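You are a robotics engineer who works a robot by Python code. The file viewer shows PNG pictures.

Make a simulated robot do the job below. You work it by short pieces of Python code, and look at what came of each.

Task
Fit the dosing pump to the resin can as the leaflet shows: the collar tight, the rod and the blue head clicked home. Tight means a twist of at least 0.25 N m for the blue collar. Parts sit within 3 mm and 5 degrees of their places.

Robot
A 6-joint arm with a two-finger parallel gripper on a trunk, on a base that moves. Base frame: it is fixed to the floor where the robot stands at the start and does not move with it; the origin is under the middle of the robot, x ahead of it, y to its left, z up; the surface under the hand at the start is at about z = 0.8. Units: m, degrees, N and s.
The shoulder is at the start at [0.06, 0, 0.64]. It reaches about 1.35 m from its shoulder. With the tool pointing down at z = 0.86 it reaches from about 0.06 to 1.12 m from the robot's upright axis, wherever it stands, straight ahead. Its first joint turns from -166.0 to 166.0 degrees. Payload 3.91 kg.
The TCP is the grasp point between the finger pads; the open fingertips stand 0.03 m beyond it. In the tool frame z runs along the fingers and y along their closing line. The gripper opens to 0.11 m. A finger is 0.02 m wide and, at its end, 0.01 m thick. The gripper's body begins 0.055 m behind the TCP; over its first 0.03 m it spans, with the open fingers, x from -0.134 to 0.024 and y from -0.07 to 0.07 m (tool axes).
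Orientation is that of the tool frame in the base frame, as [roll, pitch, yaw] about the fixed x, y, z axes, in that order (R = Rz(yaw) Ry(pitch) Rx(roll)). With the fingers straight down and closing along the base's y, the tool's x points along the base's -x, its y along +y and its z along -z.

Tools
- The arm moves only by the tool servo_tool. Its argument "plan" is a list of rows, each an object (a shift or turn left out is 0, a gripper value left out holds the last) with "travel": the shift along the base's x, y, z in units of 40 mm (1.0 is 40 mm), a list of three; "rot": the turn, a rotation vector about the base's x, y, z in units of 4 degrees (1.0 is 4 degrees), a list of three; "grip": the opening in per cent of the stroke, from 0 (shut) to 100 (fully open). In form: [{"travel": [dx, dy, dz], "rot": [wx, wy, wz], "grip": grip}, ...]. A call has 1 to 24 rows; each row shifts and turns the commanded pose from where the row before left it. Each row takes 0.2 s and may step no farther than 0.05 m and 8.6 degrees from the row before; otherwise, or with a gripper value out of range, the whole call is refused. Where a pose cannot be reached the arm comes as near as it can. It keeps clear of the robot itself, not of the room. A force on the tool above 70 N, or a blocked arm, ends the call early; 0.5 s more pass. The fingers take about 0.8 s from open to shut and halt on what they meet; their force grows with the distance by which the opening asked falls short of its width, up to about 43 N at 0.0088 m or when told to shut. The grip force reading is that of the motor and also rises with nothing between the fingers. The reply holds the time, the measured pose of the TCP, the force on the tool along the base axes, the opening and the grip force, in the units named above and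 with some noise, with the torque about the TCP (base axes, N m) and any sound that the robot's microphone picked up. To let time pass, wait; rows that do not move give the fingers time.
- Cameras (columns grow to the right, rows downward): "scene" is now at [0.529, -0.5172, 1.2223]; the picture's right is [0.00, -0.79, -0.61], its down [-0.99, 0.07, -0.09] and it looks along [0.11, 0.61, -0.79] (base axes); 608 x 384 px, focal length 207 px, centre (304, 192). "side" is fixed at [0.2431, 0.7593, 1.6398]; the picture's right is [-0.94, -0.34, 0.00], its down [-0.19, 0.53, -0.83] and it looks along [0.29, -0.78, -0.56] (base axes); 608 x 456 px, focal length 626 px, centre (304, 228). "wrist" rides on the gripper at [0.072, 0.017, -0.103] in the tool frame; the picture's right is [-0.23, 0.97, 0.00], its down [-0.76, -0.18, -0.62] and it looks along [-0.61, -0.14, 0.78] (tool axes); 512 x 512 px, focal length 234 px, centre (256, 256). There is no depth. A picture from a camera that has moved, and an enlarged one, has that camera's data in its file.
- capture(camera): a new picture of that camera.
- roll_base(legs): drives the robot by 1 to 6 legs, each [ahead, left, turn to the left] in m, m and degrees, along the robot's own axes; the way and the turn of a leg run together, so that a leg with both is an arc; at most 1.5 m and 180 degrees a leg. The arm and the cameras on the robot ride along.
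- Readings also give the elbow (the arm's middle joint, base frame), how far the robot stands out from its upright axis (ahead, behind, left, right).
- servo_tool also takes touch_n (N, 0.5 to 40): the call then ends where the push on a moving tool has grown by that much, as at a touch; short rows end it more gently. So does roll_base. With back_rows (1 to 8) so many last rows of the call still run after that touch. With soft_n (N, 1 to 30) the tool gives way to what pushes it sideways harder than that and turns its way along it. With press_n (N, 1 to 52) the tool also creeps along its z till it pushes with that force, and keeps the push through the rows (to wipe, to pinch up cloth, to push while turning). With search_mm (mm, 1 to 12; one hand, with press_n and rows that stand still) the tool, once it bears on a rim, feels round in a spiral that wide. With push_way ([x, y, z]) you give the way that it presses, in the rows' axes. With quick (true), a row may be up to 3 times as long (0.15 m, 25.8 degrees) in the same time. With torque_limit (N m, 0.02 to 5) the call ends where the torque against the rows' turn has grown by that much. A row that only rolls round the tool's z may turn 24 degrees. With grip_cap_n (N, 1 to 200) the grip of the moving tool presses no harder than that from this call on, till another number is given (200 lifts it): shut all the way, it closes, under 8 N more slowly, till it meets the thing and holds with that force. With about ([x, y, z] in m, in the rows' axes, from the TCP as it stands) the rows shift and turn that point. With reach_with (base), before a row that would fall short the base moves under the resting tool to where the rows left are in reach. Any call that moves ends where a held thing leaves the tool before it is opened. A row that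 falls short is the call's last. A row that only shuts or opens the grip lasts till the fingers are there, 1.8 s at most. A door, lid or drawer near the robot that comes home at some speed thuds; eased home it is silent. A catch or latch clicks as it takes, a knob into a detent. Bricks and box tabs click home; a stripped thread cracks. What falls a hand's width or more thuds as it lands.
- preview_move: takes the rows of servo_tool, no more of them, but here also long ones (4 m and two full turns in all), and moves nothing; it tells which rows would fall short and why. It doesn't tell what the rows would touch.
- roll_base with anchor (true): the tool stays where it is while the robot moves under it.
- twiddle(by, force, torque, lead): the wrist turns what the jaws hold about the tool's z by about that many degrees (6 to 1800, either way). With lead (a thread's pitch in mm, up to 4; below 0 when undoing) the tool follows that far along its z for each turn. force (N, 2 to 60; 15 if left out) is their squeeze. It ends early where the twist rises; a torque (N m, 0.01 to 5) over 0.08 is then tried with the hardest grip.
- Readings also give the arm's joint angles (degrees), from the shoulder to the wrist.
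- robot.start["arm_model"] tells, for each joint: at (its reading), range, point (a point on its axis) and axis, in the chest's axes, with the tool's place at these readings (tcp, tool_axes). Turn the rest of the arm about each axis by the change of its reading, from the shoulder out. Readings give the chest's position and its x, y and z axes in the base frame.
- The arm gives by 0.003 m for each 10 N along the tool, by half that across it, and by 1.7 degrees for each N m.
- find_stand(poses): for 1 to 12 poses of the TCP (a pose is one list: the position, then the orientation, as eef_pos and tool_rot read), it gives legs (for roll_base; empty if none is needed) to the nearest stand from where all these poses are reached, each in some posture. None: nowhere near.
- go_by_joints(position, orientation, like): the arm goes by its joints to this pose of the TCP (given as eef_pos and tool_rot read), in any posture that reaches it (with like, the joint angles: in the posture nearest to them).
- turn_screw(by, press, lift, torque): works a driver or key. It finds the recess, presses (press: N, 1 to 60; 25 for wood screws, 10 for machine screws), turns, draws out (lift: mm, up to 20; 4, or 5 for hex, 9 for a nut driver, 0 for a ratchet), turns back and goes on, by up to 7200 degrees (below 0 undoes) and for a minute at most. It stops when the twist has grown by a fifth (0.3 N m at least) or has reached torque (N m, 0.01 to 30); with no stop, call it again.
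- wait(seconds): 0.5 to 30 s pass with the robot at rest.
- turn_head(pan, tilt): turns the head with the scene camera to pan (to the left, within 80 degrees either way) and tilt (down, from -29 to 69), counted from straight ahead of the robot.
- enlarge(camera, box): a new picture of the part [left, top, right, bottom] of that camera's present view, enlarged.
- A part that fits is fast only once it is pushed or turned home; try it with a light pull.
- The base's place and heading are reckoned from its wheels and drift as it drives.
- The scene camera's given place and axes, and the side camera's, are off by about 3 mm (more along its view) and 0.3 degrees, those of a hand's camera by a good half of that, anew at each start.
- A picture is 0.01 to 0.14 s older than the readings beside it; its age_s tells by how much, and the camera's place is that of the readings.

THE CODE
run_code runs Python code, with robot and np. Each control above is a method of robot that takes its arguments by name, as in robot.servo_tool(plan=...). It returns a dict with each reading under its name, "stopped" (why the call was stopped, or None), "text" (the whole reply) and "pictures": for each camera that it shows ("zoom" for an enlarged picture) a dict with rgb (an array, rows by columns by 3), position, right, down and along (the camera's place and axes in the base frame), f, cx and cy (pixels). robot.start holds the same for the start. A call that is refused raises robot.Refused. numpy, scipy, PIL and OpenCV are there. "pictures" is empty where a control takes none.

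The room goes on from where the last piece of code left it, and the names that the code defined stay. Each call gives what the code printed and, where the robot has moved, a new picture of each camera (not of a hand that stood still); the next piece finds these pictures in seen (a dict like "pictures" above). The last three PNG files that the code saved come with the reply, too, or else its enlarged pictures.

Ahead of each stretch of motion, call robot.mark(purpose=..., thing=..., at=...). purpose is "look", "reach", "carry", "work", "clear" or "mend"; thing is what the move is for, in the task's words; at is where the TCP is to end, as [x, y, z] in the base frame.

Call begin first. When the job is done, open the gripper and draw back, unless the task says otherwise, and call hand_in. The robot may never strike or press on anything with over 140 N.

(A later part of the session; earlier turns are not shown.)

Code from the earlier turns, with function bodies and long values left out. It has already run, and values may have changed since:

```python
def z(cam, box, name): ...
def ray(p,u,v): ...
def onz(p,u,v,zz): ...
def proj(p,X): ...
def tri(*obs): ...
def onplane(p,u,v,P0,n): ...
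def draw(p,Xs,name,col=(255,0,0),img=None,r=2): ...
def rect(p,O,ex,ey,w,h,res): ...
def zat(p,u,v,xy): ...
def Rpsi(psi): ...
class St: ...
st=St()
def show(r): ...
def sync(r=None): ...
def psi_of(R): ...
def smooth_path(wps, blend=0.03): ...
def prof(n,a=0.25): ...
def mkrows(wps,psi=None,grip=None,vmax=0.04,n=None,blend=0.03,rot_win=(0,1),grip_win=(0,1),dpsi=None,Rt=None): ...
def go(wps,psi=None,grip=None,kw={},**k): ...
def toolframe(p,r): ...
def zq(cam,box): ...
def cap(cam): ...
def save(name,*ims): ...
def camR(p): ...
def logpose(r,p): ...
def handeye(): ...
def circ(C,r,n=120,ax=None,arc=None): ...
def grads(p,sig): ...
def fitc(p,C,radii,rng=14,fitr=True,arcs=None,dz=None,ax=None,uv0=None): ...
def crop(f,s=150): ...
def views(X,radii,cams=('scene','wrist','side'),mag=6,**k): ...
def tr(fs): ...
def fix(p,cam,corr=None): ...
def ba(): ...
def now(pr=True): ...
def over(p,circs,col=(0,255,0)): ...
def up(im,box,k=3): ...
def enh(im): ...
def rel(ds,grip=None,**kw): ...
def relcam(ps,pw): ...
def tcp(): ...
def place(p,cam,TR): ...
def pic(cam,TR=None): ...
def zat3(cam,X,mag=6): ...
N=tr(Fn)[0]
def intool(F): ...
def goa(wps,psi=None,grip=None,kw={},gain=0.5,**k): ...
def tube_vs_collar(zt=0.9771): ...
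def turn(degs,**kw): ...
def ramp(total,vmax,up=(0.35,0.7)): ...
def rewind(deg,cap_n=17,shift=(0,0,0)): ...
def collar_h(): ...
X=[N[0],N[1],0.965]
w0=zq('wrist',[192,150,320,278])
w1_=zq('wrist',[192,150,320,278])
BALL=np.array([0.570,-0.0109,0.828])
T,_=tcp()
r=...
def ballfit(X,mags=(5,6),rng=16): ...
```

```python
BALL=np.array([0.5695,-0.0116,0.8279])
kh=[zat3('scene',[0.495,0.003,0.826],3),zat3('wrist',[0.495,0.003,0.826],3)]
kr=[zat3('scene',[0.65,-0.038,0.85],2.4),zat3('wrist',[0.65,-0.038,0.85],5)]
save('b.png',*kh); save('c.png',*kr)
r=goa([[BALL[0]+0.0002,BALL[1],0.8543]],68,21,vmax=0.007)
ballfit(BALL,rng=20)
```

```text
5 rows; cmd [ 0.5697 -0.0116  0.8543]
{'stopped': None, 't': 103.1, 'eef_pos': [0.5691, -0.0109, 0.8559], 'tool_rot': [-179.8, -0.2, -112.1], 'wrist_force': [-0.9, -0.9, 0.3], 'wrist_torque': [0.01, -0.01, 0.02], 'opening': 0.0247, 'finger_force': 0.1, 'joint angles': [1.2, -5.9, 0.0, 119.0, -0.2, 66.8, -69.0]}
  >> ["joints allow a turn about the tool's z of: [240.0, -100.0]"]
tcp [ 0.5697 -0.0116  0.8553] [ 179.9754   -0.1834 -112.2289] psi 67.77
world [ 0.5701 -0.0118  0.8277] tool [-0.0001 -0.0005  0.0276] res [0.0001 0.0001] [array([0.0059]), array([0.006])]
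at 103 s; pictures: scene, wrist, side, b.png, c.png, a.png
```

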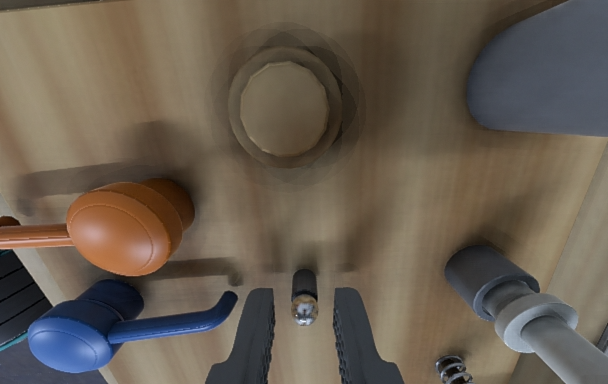

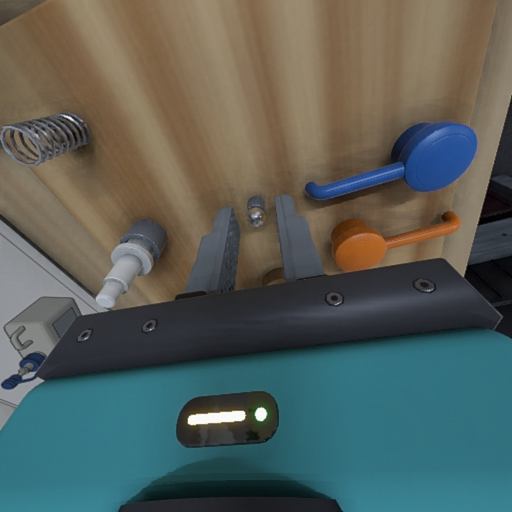

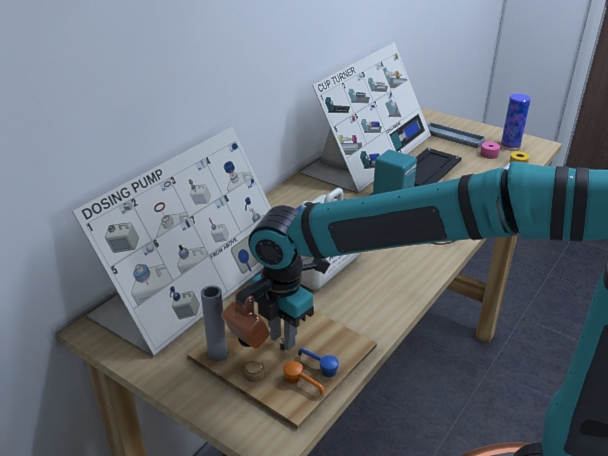

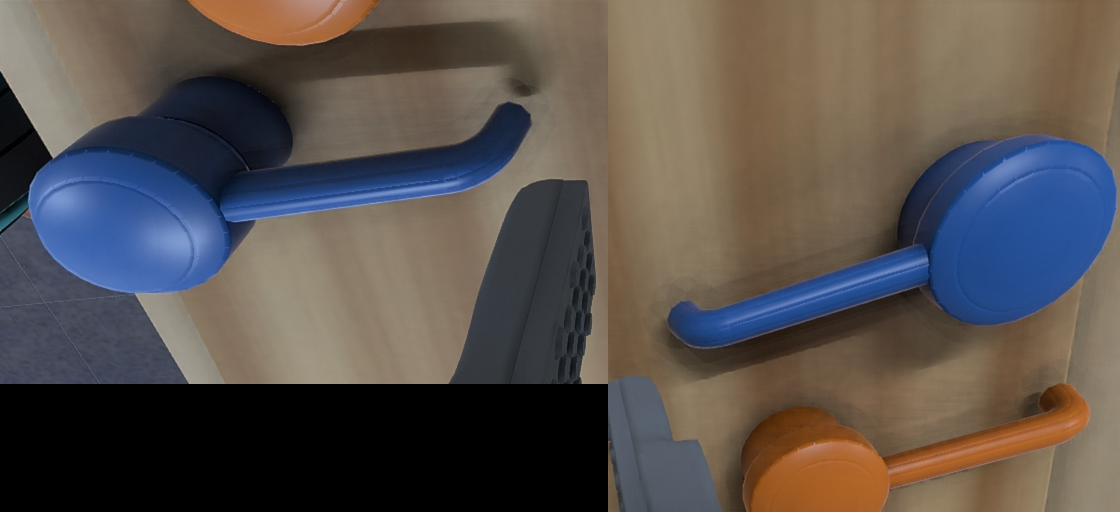

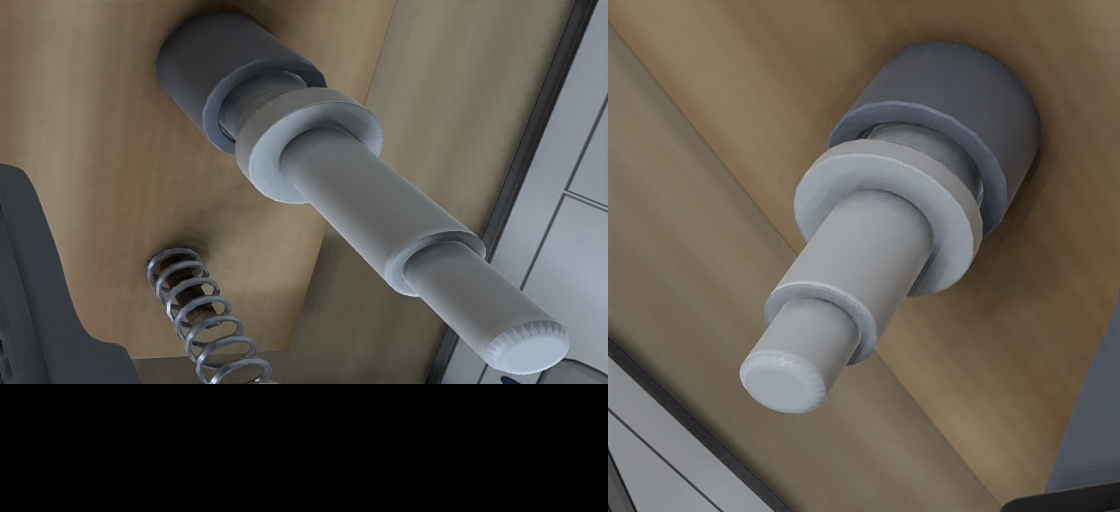

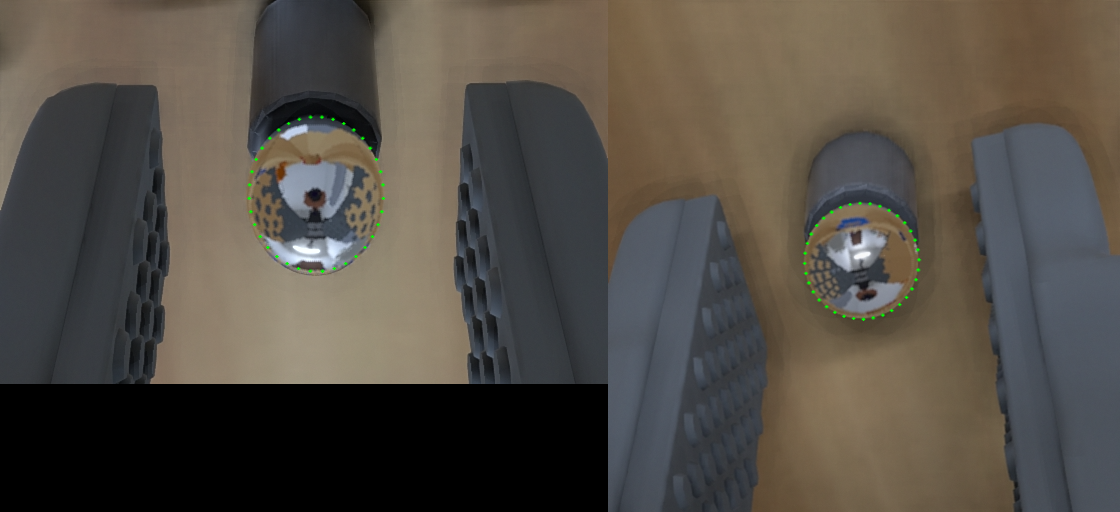

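```python
r=robot.servo_tool(plan=[{'travel':[0.0002/0.04,0,-0.0012/0.04]},{'grip':0}],grip_cap_n=7.5); st.r=r; st.g=0; show(r); T,Rt=now()
_,ballT=ballfit(BALL,rng=14)
```

```text
{'stopped': None, 't': 105.4, 'eef_pos': [0.569, -0.0117, 0.8555], 'tool_rot': [-179.6, 0.3, -112.2], 'wrist_force': [-1.4, 1.0, 0.9], 'wrist_torque': [0.03, 0.06, -0.02], 'opening': 0.0105, 'finger_force': 15.1, 'joint angles': [1.4, -6.0, 0.0, 119.1, 0.2, 66.3, -69.3]}
  >> ["joints allow a turn about the tool's z of: [240.0, -100.0]"]
tcp [ 0.5699 -0.0124  0.8542] [-179.8461    0.254  -112.1743] psi 67.83
world [ 0.57   -0.0127  0.828 ] tool [ 0.0004 -0.0002  0.0262] res [0.0001 0.0001] [array([0.0059]), array([0.006])]
at 105 s; pictures: scene, wrist, side, a.png
```

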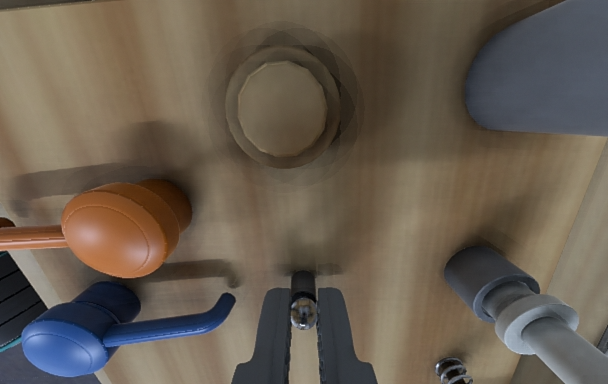

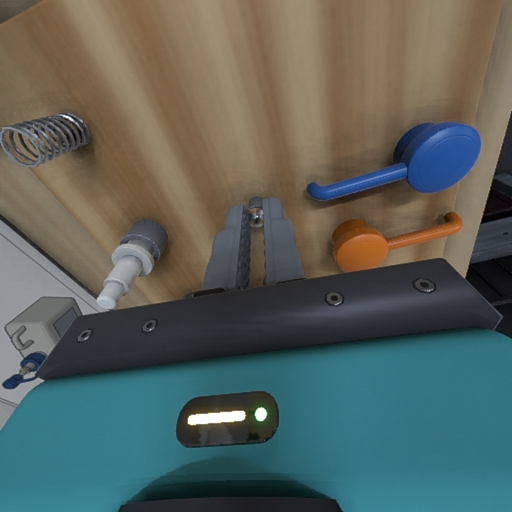

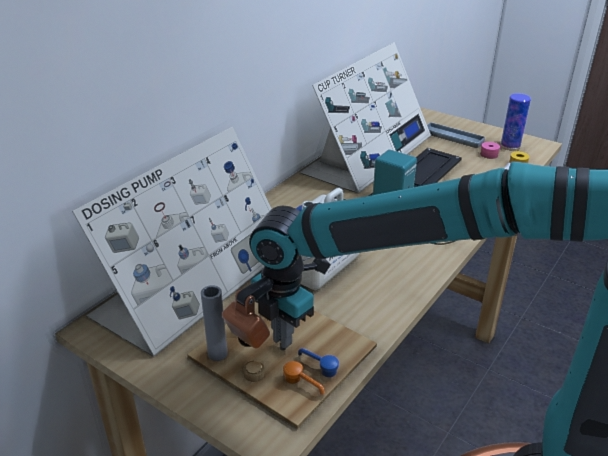

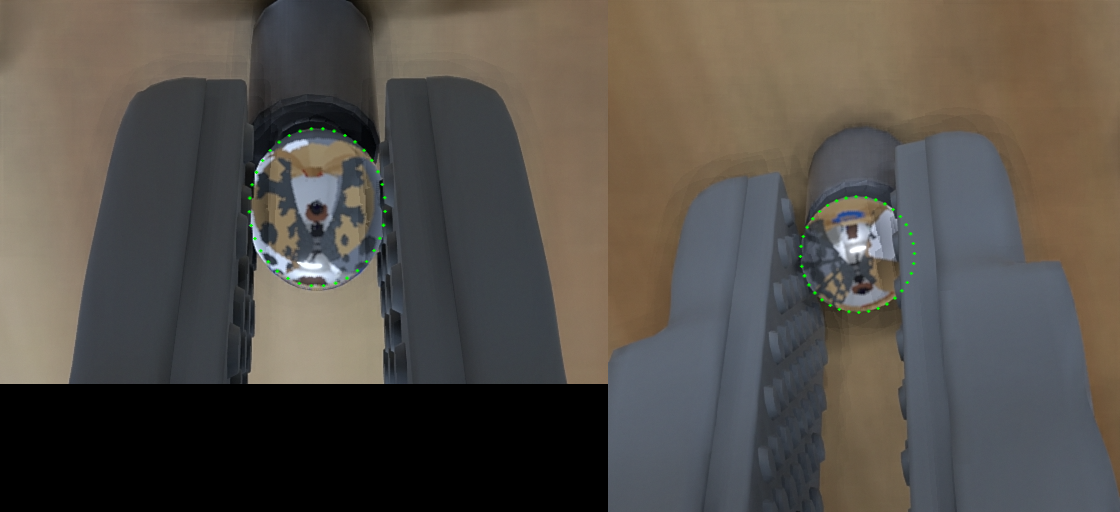

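```python
BT=np.array([0.607,-0.2503,0.977])
robot.mark(purpose='carry',thing='steel ball',at=[BT[0],BT[1],1.009])
r=goa([[T[0],T[1],1.05],[BT[0],BT[1],1.05],[BT[0],BT[1],1.02]],31,vmax=0.034,blend=0.06,rot_win=(0.3,0.9))
def mouth(rng=24):
    F=[fitc(zat3('scene',BT,4),BT,[0.0125,0.0096],rng=rng,fitr=False),fitc(zat3('wrist',BT,6),BT,[0.0125,0.0096],rng=rng,fitr=False)]
    save('a.png',*[f['im'] for f in F]); return intool(F)
m,mT=mouth(); save('b.png',zat3('side',BT,6))
```

```text
17 rows; cmd [ 0.607  -0.2503  1.02  ]
{'stopped': None, 't': 110.1, 'eef_pos': [0.6058, -0.2489, 1.022], 'tool_rot': [-179.6, 0.0, -148.8], 'wrist_force': [0.2, -0.8, -0.4], 'wrist_torque': [0.0, 0.0, -0.01], 'opening': 0.0105, 'finger_force': 15.1, 'joint angles': [24.5, 0.1, 0.0, 95.2, -0.2, 84.3, -55.7]}
  >> ["joints allow a turn about the tool's z of: [220.0, -110.0]"]
tcp [ 0.6059 -0.25    1.0208] [-179.8317   -0.046  -148.8097] psi 31.19
world [ 0.6058 -0.2502  0.9767] tool [0.0001 0.     0.0441] res [0.0001 0.0001] [array([0.0125, 0.0096]), array([0.0125, 0.0096])]
at 110 s; pictures: scene, wrist, side, a.png, b.png
```

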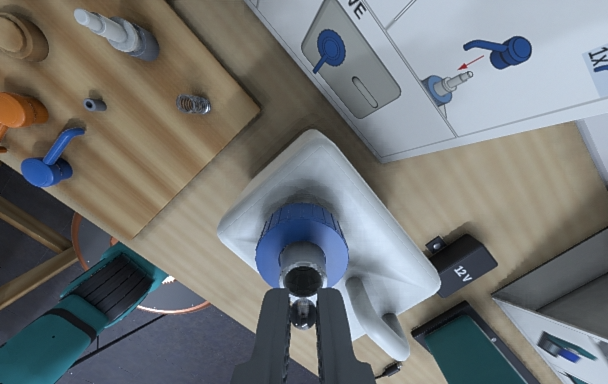

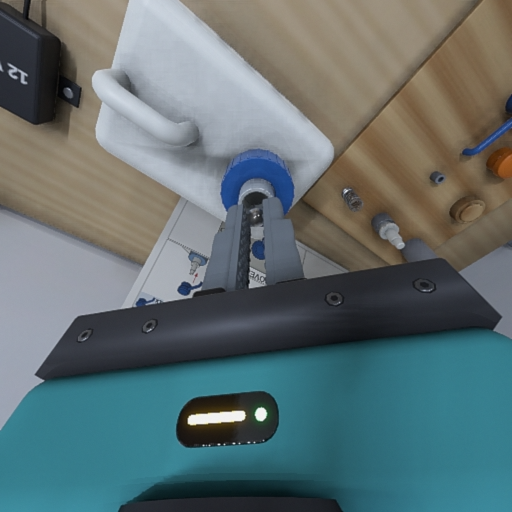

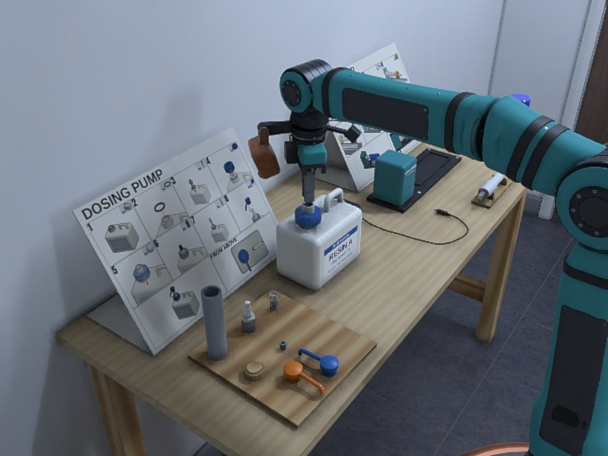

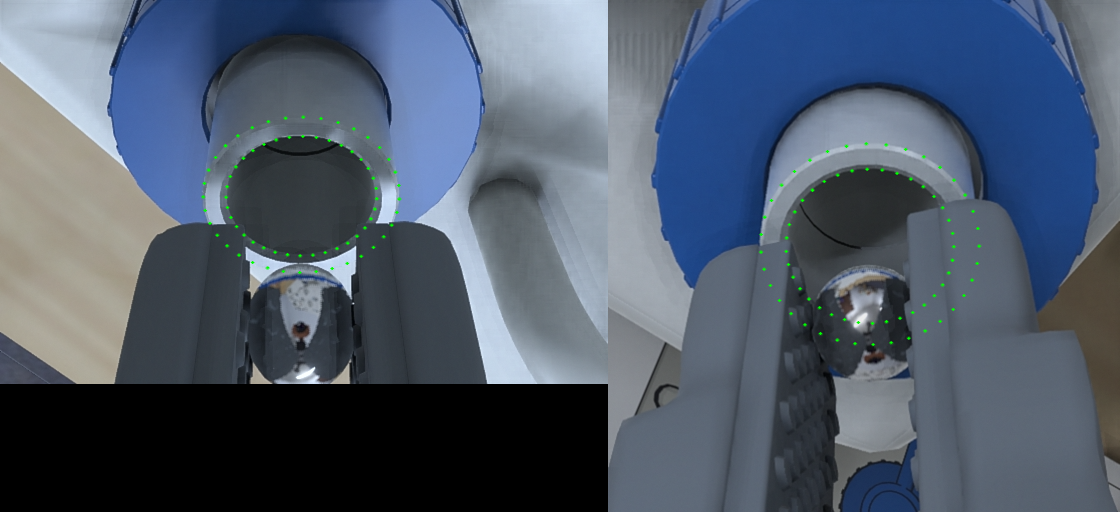

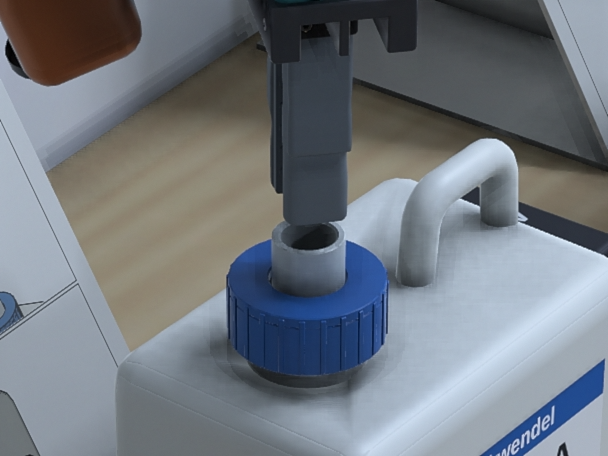

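```python
BT=m.copy()
r=rel([[0,0,-0.003],[0,0,-0.005],[0,0,-0.003],[0,0,-0.0015]])
T,Rt=tcp(); off=T+Rt@ballT-BT; print('ball-mouth',off)
if np.linalg.norm(off[:2])<0.0022:
    robot.mark(purpose='clear',thing='steel ball',at=list(T))
    r=robot.servo_tool(plan=[{'grip':15},{},{}]); st.r=r; st.g=15; show(r)
save('a.png',zat3('scene',BT,4),zat3('wrist',BT,6)); save('b.png',zat3('side',BT,6))
```

```text
{'stopped': None, 't': 111.3, 'eef_pos': [0.607, -0.2493, 1.0067], 'tool_rot': [-179.6, 0.0, -148.8], 'wrist_force': [0.5, 0.4, -1.0], 'wrist_torque': [0.01, 0.0, -0.03], 'opening': 0.0105, 'finger_force': 15.2, 'joint angles': [24.4, 0.1, 0.0, 96.5, -0.2, 83.0, -55.6]}
  >> ["joints allow a turn about the tool's z of: [220.0, -110.0]"]
tcp [ 0.6069 -0.2492  1.0074] [-179.8746   -0.0369 -148.7853] psi 31.21
ball-mouth [0.0009 0.0006 0.0045]
{'stopped': None, 't': 112.3, 'eef_pos': [0.6064, -0.2491, 1.0083], 'tool_rot': [-179.7, 0.0, -148.8], 'wrist_force': [0.3, 0.8, 1.4], 'wrist_torque': [0.05, -0.01, 0.04], 'opening': 0.0166, 'finger_force': 0.0, 'joint angles': [24.5, 0.2, 0.0, 96.5, -0.1, 83.1, -55.7]}
  >> ['mean force: [0.21, 0.05, 0.36]', "joints allow a turn about the tool's z of: [220.0, -110.0]"]
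at 112 s; pictures: scene, wrist, side, a.png, b.png
```

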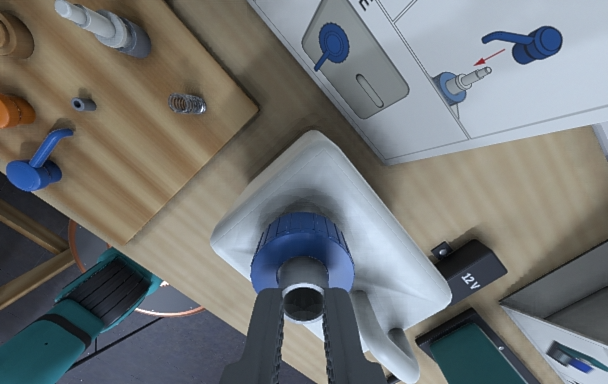

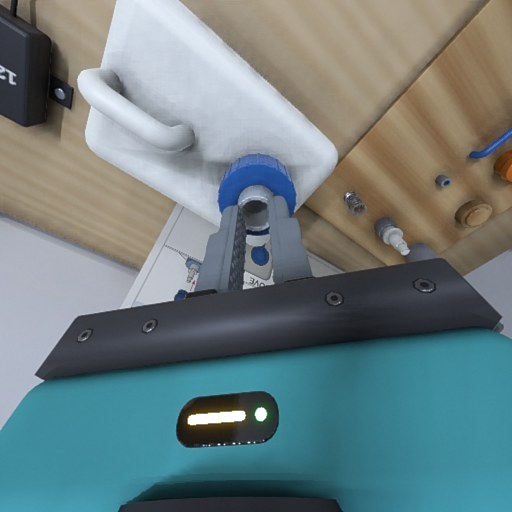

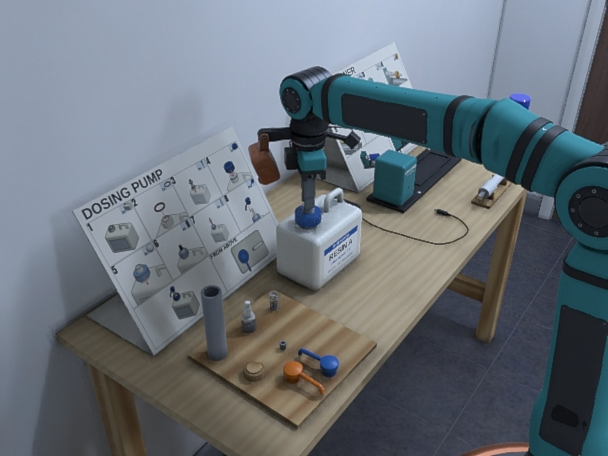

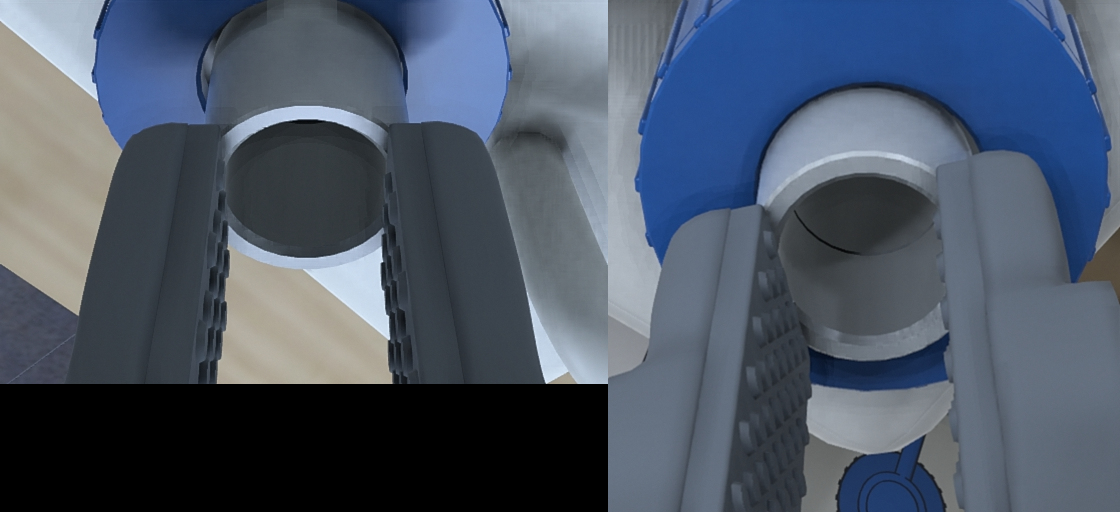

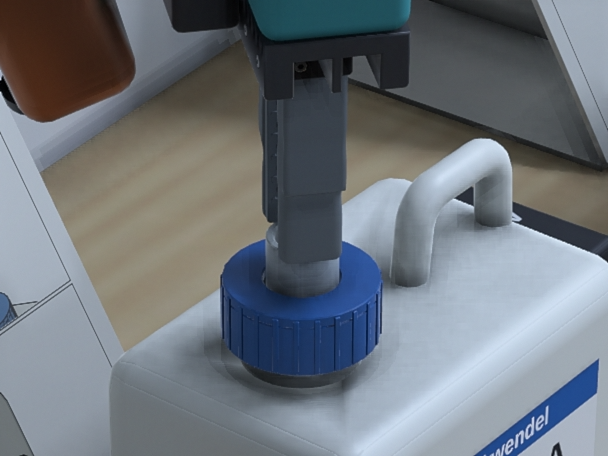

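```python
SPR=np.array([0.629,-0.1088,0.8468])
robot.mark(purpose='reach',thing='spring',at=[SPR[0],SPR[1],0.865])
T,_=tcp()
r=goa([[T[0],T[1],1.035],[0.645,-0.195,1.055]],50,30,vmax=0.025,blend=0.02,rot_win=(0.15,1),grip_win=(0.2,1))
p=zat3('wrist',BT,6); print(p['position']-BT)
save('a.png',p,enh(p['rgb']))
```

```text
5 rows; cmd [ 0.645 -0.195  1.055]
{'stopped': None, 't': 114.2, 'eef_pos': [0.6442, -0.1955, 1.0569], 'tool_rot': [-179.9, -0.1, -130.1], 'wrist_force': [-0.1, -0.6, -0.1], 'wrist_torque': [0.03, -0.01, 0.01], 'opening': 0.0332, 'finger_force': 0.2, 'joint angles': [18.6, 1.8, 0.0, 89.6, 0.0, 88.4, -68.5]}
  >> ["joints allow a turn about the tool's z of: [240.0, -100.0]"]
tcp [ 0.6453 -0.1968  1.0562] [ 179.9648    0.0613 -130.1296] psi 49.87
[-0.0191  0.0094  0.1837]
at 114 s; pictures: scene, wrist, side, a.png
```

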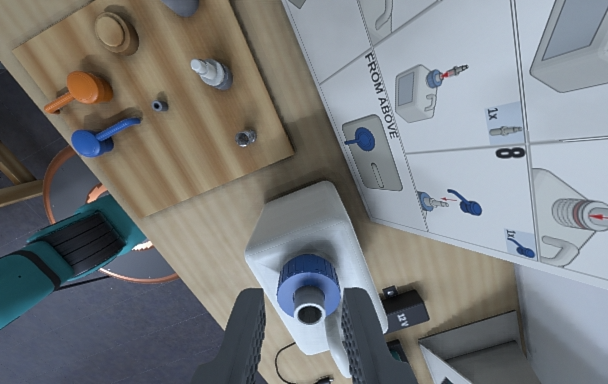

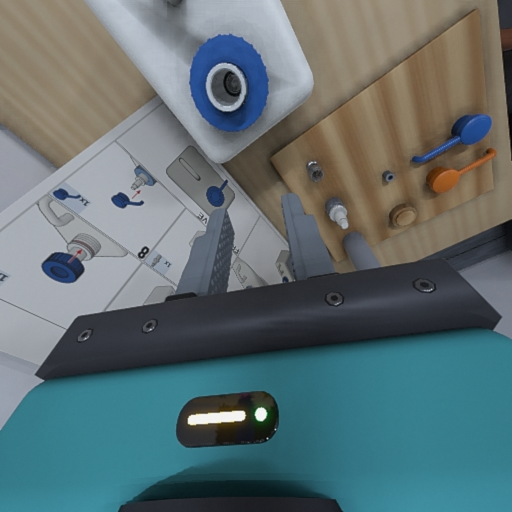

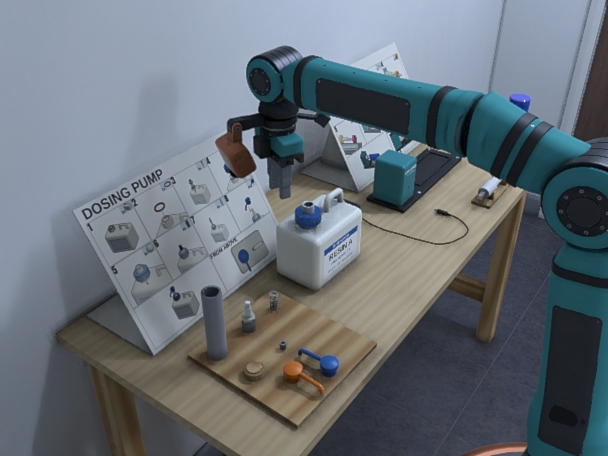

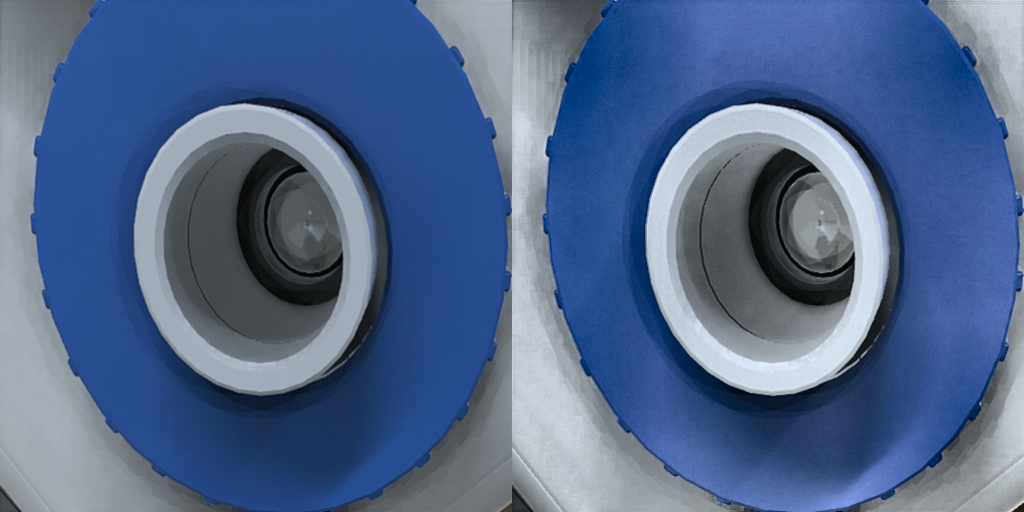

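```python
print('ball depth',zat(p,310,221,BT[:2]))
r=goa([[SPR[0],SPR[1],1.01],[SPR[0],SPR[1],0.888]],50,vmax=0.03,blend=0.04)
def springfit(X,rng=16):
    F=[fitc(zat3('scene',X,5),X,[0.0082,0.0068],rng=rng,fitr=False),fitc(zat3('wrist',X,6),X,[0.0082,0.0068],rng=rng,fitr=False)]
    save('a.png',*[f['im'] for f in F]); return intool(F)
springfit(SPR)
```

```text
ball depth [ 0.6056 -0.2506  0.8936]
9 rows; cmd [ 0.629  -0.1088  0.888 ]
{'stopped': None, 't': 116.4, 'eef_pos': [0.6303, -0.1054, 0.8884], 'tool_rot': [-179.9, -0.2, -130.1], 'wrist_force': [0.9, -0.3, 0.4], 'wrist_torque': [0.02, 0.02, -0.02], 'opening': 0.0332, 'finger_force': 0.1, 'joint angles': [10.4, -0.1, 0.0, 109.4, -0.2, 70.5, -60.3]}
  >> ["joints allow a turn about the tool's z of: [230.0, -110.0]"]
tcp [ 0.6314 -0.1059  0.8872] [ 179.9875   -0.1632 -130.1524] psi 49.85
world [ 0.6285 -0.1093  0.8476] tool [0.0044 0.     0.0396] res [0.0004 0.0004] [array([0.0082, 0.0068]), array([0.0082, 0.0068])]
at 116 s; pictures: scene, wrist, side, a.png
```

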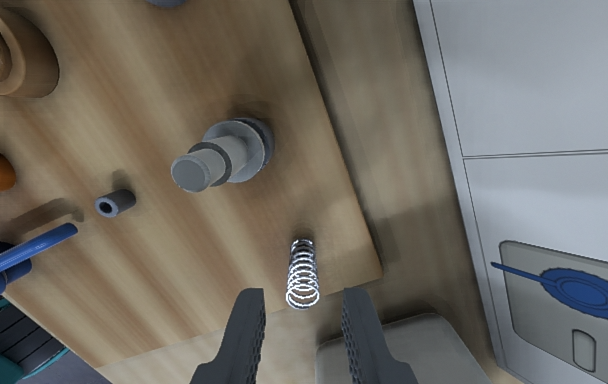

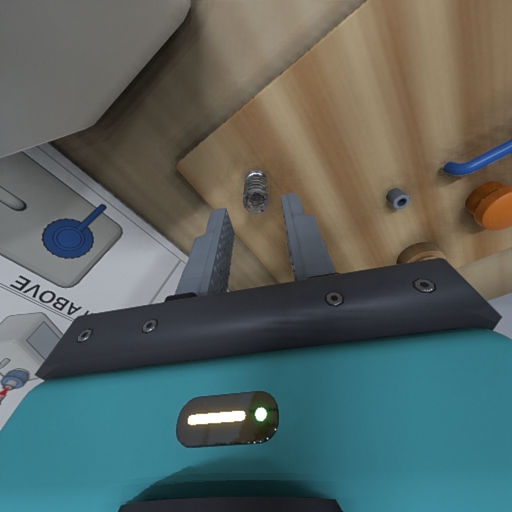

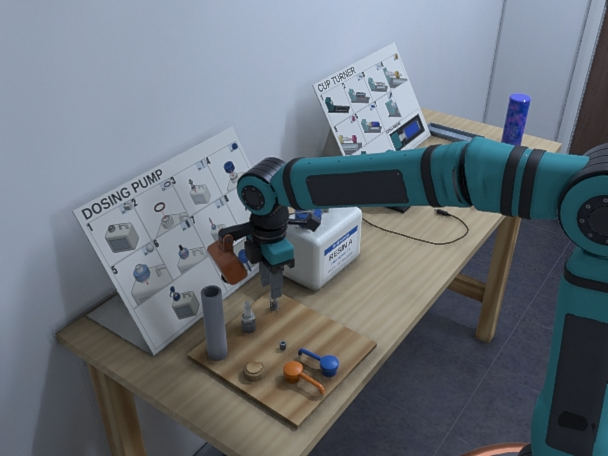

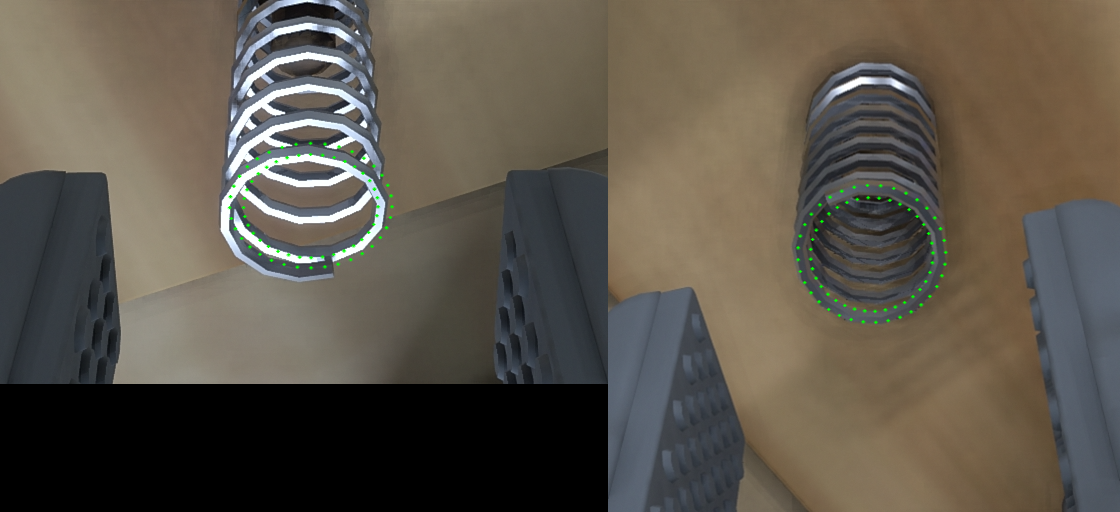

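```python
SPR=np.array([0.6285,-0.109,0.8476]); T,_=tcp(); a=T+(SPR-T)*0.8
r=goa([[a[0],a[1],0.876],[a[0],a[1],0.8635]],50,25,vmax=0.007,blend=0.005)
springfit(SPR,rng=20); save('b.png',zat3('side',SPR,6))
```

```text
5 rows; cmd [ 0.6291 -0.1084  0.8635]
{'stopped': None, 't': 118.2, 'eef_pos': [0.6277, -0.1076, 0.8635], 'tool_rot': [-180.0, -0.2, -129.7], 'wrist_force': [0.3, -0.3, 0.2], 'wrist_torque': [0.0, 0.0, 0.02], 'opening': 0.0299, 'finger_force': 0.0, 'joint angles': [10.7, 0.3, 0.0, 111.6, -0.2, 68.0, -60.8]}
  >> ["joints allow a turn about the tool's z of: [230.0, -110.0]"]
tcp [ 0.6274 -0.1077  0.8634] [ 179.8649   -0.1631 -129.9107] psi 50.09
world [ 0.6272 -0.1094  0.8475] tool [ 0.0013 -0.0009  0.0159] res [0.0001 0.0001] [array([0.0082, 0.0068]), array([0.0082, 0.0068])]
at 118 s; pictures: scene, wrist, side, a.png, b.png
```

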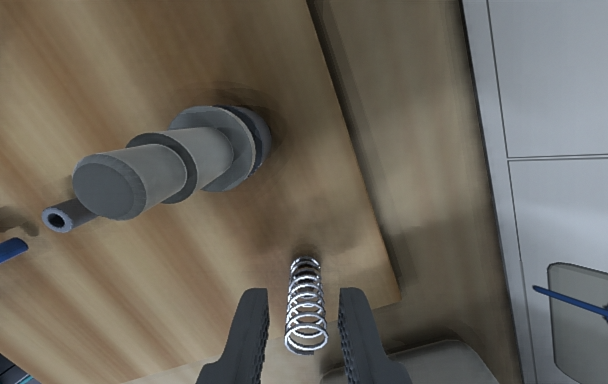

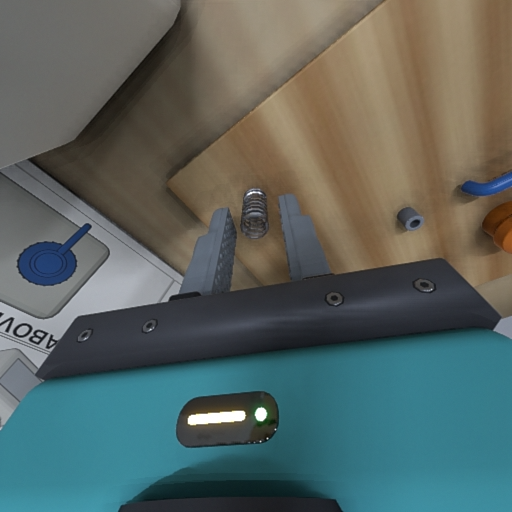

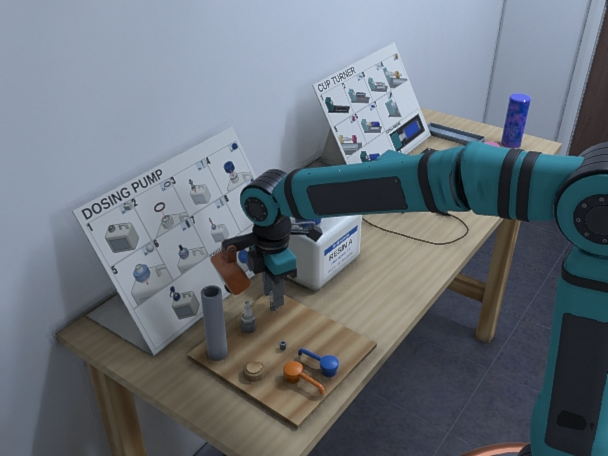

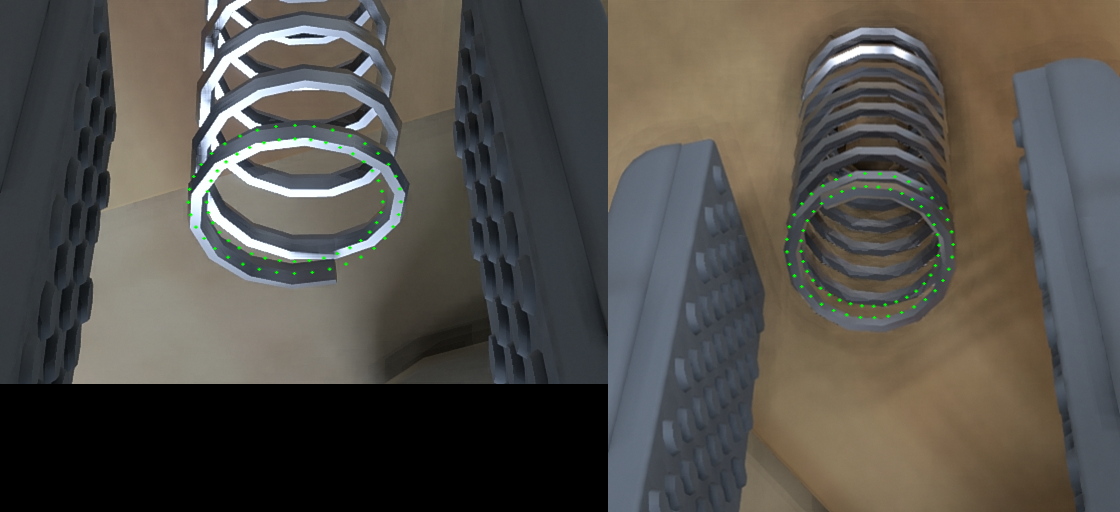

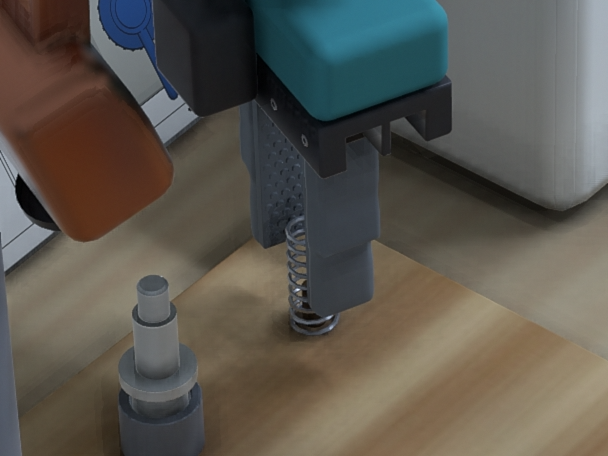

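```python
r=robot.servo_tool(plan=[{'travel':[0.0003/0.04,-0.0006/0.04,0]},{'grip':0}],grip_cap_n=7.5); st.r=r; st.g=0; show(r); T,Rt=now()
_,sprT=springfit(T+Rt@[0.001,0,0.016],rng=14)
assert 0.012<r['opening']<0.018
robot.mark(purpose='carry',thing='spring',at=[BT[0],BT[1],1.009])
r=goa([[T[0],T[1],1.07],[BT[0],BT[1],1.07],[BT[0],BT[1],1.04]],31,vmax=0.028,blend=0.05,rot_win=(0.35,0.9))
T,Rt=tcp(); X=BT+[0,0,0.01]
sp=[zat3('scene',X,4),zat3('wrist',X,6)]; save('b.png',*sp); sd=zat3('side',X,6); save('c.png',up(sd['rgb'],(204,128,404,328),3))
```

```text
{'stopped': None, 't': 120.5, 'eef_pos': [0.6261, -0.1097, 0.8631], 'tool_rot': [-179.8, -0.2, -129.9], 'wrist_force': [0.1, 0.2, 0.3], 'wrist_torque': [0.04, 0.02, 0.0], 'opening': 0.0167, 'finger_force': 8.0, 'joint angles': [10.8, 0.2, 0.0, 111.7, -0.3, 67.8, -60.8]}
  >> ["joints allow a turn about the tool's z of: [230.0, -110.0]"]
tcp [ 0.6271 -0.1099  0.8632] [-179.8729   -0.2442 -129.9043] psi 50.1
world [ 0.6261 -0.1115  0.8458] tool [ 0.0018 -0.0002  0.0174] res [0.0009 0.0009] [array([0.0082, 0.0068]), array([0.0082, 0.0068])]
16 rows; cmd [ 0.6058 -0.2502  1.04  ]
{'stopped': None, 't': 124.1, 'eef_pos': [0.6057, -0.2501, 1.0398], 'tool_rot': [179.9, 0.0, -148.7], 'wrist_force': [1.3, -0.7, 0.2], 'wrist_torque': [-0.02, 0.03, 0.0], 'opening': 0.0167, 'finger_force': 8.5, 'joint angles': [24.7, 0.2, 0.0, 93.0, 0.0, 86.6, -56.0]}
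  >> ["joints allow a turn about the tool's z of: [220.0, -110.0]"]
tcp [ 0.6057 -0.2514  1.0397] [ 179.8582   -0.0496 -148.7809] psi 31.22
at 124 s; pictures: scene, wrist, side, a.png, b.png, c.png
```

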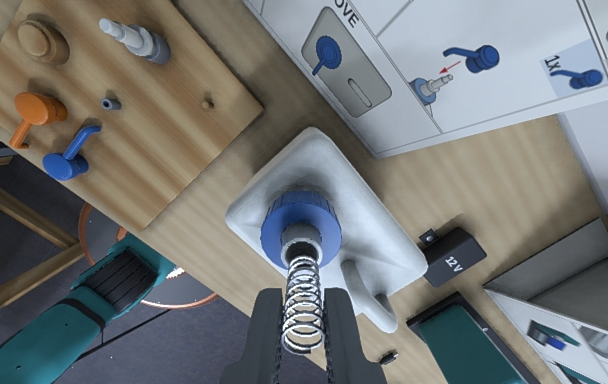

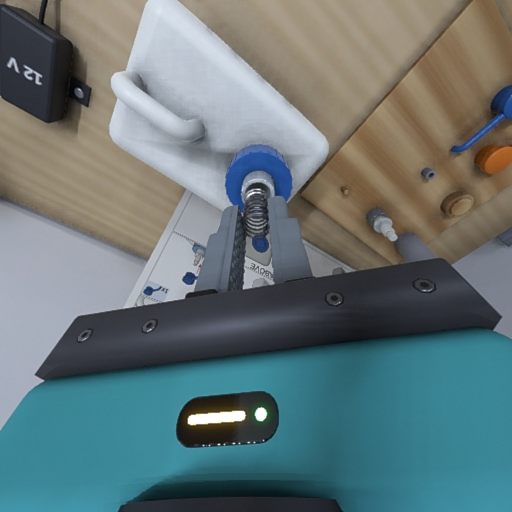

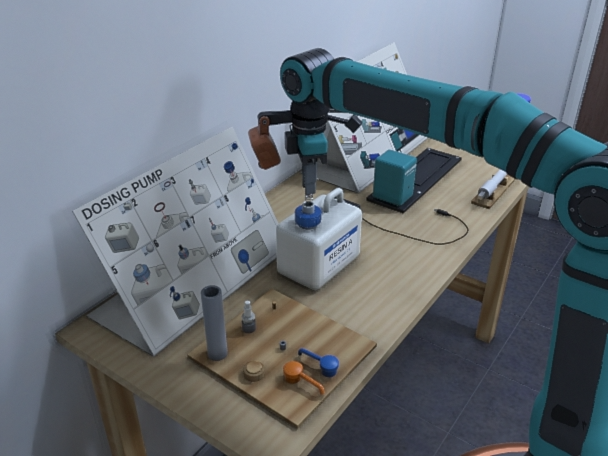

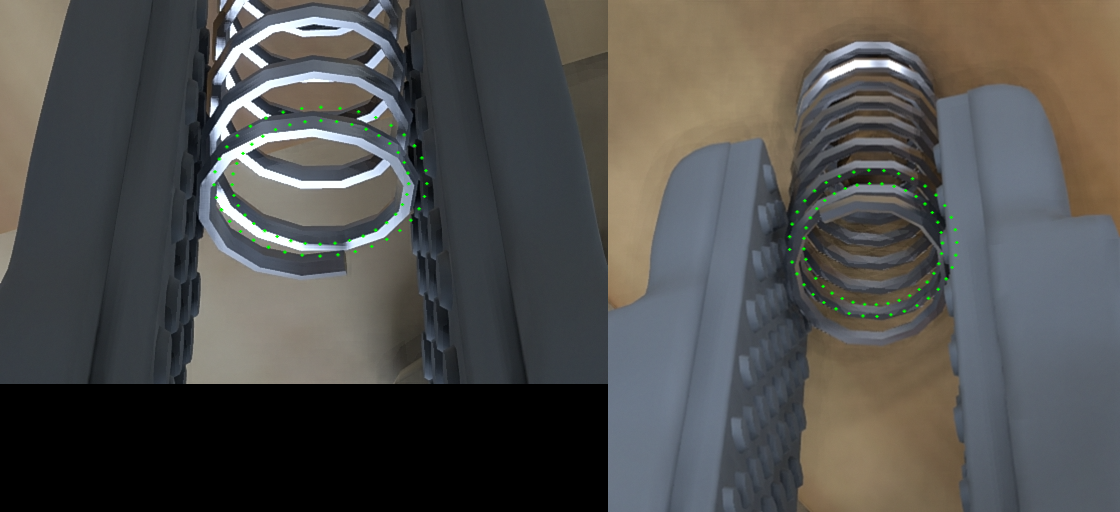

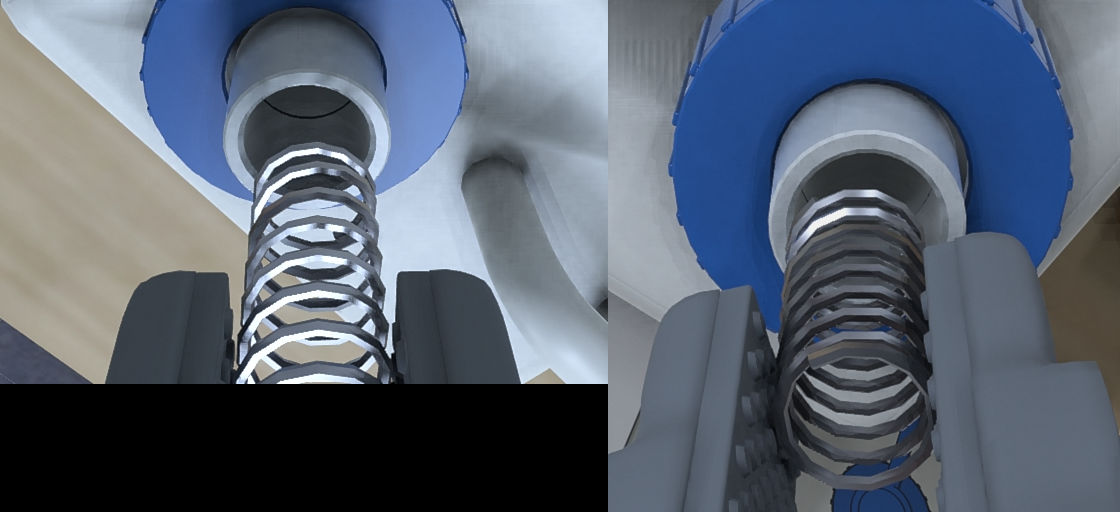

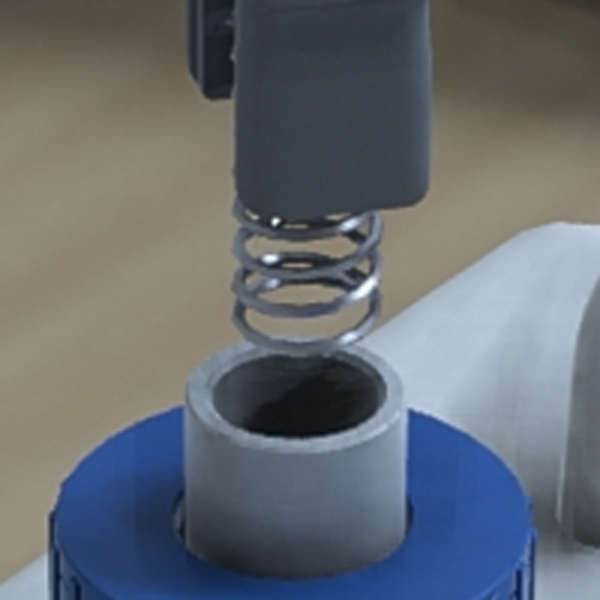

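```python
want=T+[0.0006,0.0021,0]
r=rel([[0.0001,0.0005,-0.002],[0.0001,0.0005,-0.002],[0,0,-0.0012]])
T,Rt=tcp(); print('left',want-T)
sp=[zat3('scene',X,4),zat3('wrist',X,6)]; save('b.png',*sp); sd=zat3('side',X,6); save('c.png',up(sd['rgb'],(204,128,404,328),3))
```

```text
{'stopped': None, 't': 125.1, 'eef_pos': [0.6077, -0.2497, 1.0359], 'tool_rot': [179.9, 0.0, -148.7], 'wrist_force': [-0.5, 0.6, 0.7], 'wrist_torque': [-0.01, -0.01, 0.01], 'opening': 0.0167, 'finger_force': 7.9, 'joint angles': [24.6, 0.2, 0.0, 93.6, 0.0, 86.1, -55.8]}
  >> ["joints allow a turn about the tool's z of: [220.0, -110.0]"]
tcp [ 0.6069 -0.2496  1.0345] [ 179.8946   -0.0362 -148.7632] psi 31.24
left [-0.0006  0.0004  0.0053]
at 125 s; pictures: scene, wrist, side, b.png, c.png
```

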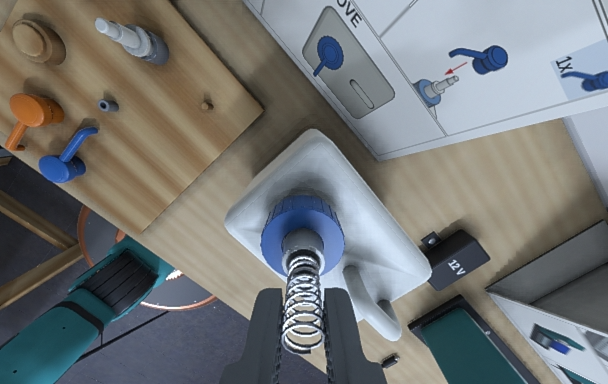

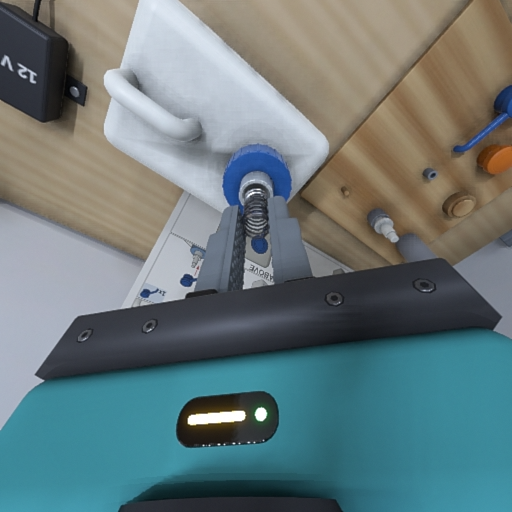

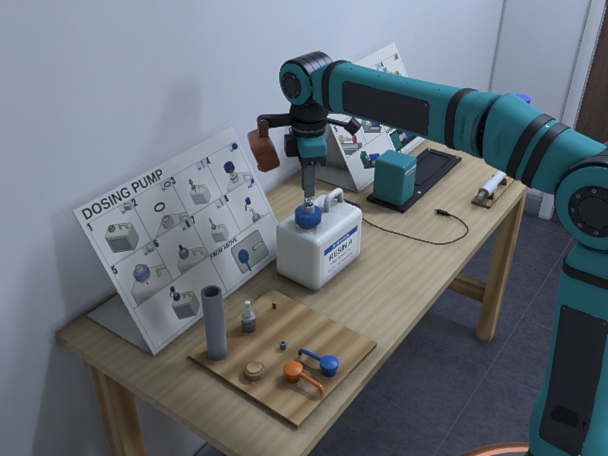

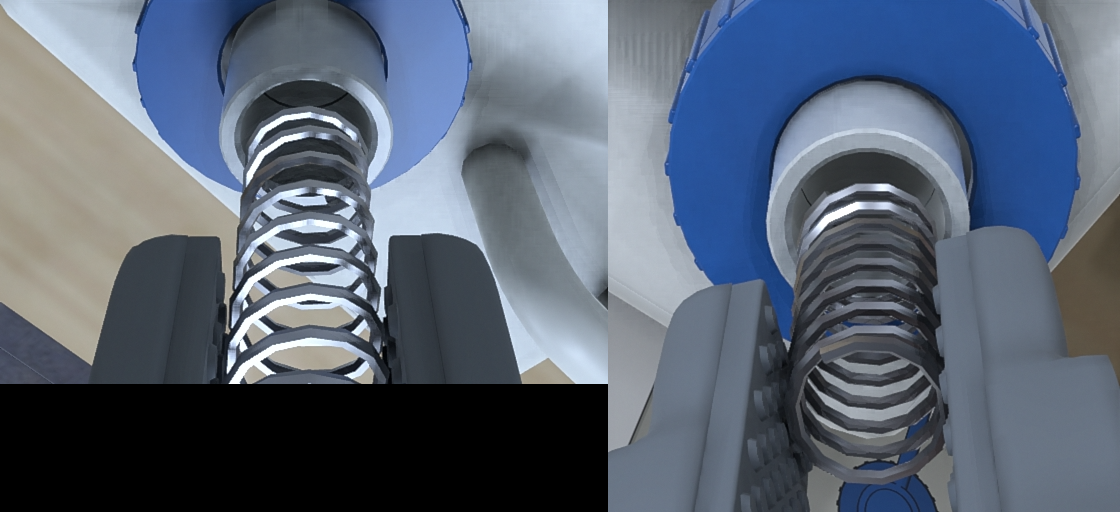

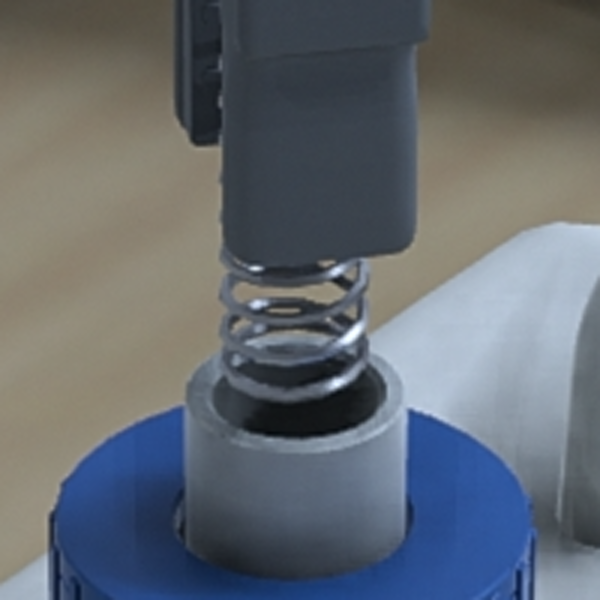

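```python
r=rel([[0,0,-0.002]]*2+[[0,0,-0.004]]*4+[[0,0,-0.003],[0,0,-0.002]],touch_n=3)
if not r['stopped']:
    T,_=tcp(); robot.mark(purpose='clear',thing='spring',at=list(T))
    r=robot.servo_tool(plan=[{'grip':22},{}]); st.r=r; st.g=22; show(r)
save('a.png',zat3('scene',BT,4),zat3('wrist',BT,6)); save('b.png',zat3('side',BT,6))
```

```text
{'stopped': None, 't': 127.1, 'eef_pos': [0.6063, -0.2497, 1.0101], 'tool_rot': [179.9, -0.1, -148.7], 'wrist_force': [0.4, -0.1, -0.3], 'wrist_torque': [-0.02, 0.0, -0.07], 'opening': 0.0167, 'finger_force': 8.7, 'joint angles': [24.6, 0.2, 0.0, 96.2, 0.0, 83.5, -55.8]}
  >> ["joints allow a turn about the tool's z of: [220.0, -110.0]"]
tcp [ 0.6069 -0.25    1.01  ] [ 179.8857   -0.0827 -148.7714] psi 31.23
{'stopped': None, 't': 127.8, 'eef_pos': [0.6068, -0.2497, 1.0098], 'tool_rot': [179.8, -0.1, -148.7], 'wrist_force': [0.3, 1.3, 0.8], 'wrist_torque': [0.02, 0.03, -0.01], 'opening': 0.0247, 'finger_force': 0.0, 'joint angles': [24.5, 0.3, 0.0, 96.1, 0.0, 83.6, -55.8]}
  >> ['mean force: [-0.03, -0.24, -0.08]', "joints allow a turn about the tool's z of: [220.0, -110.0]"]
at 128 s; pictures: scene, wrist, side, a.png, b.png
```

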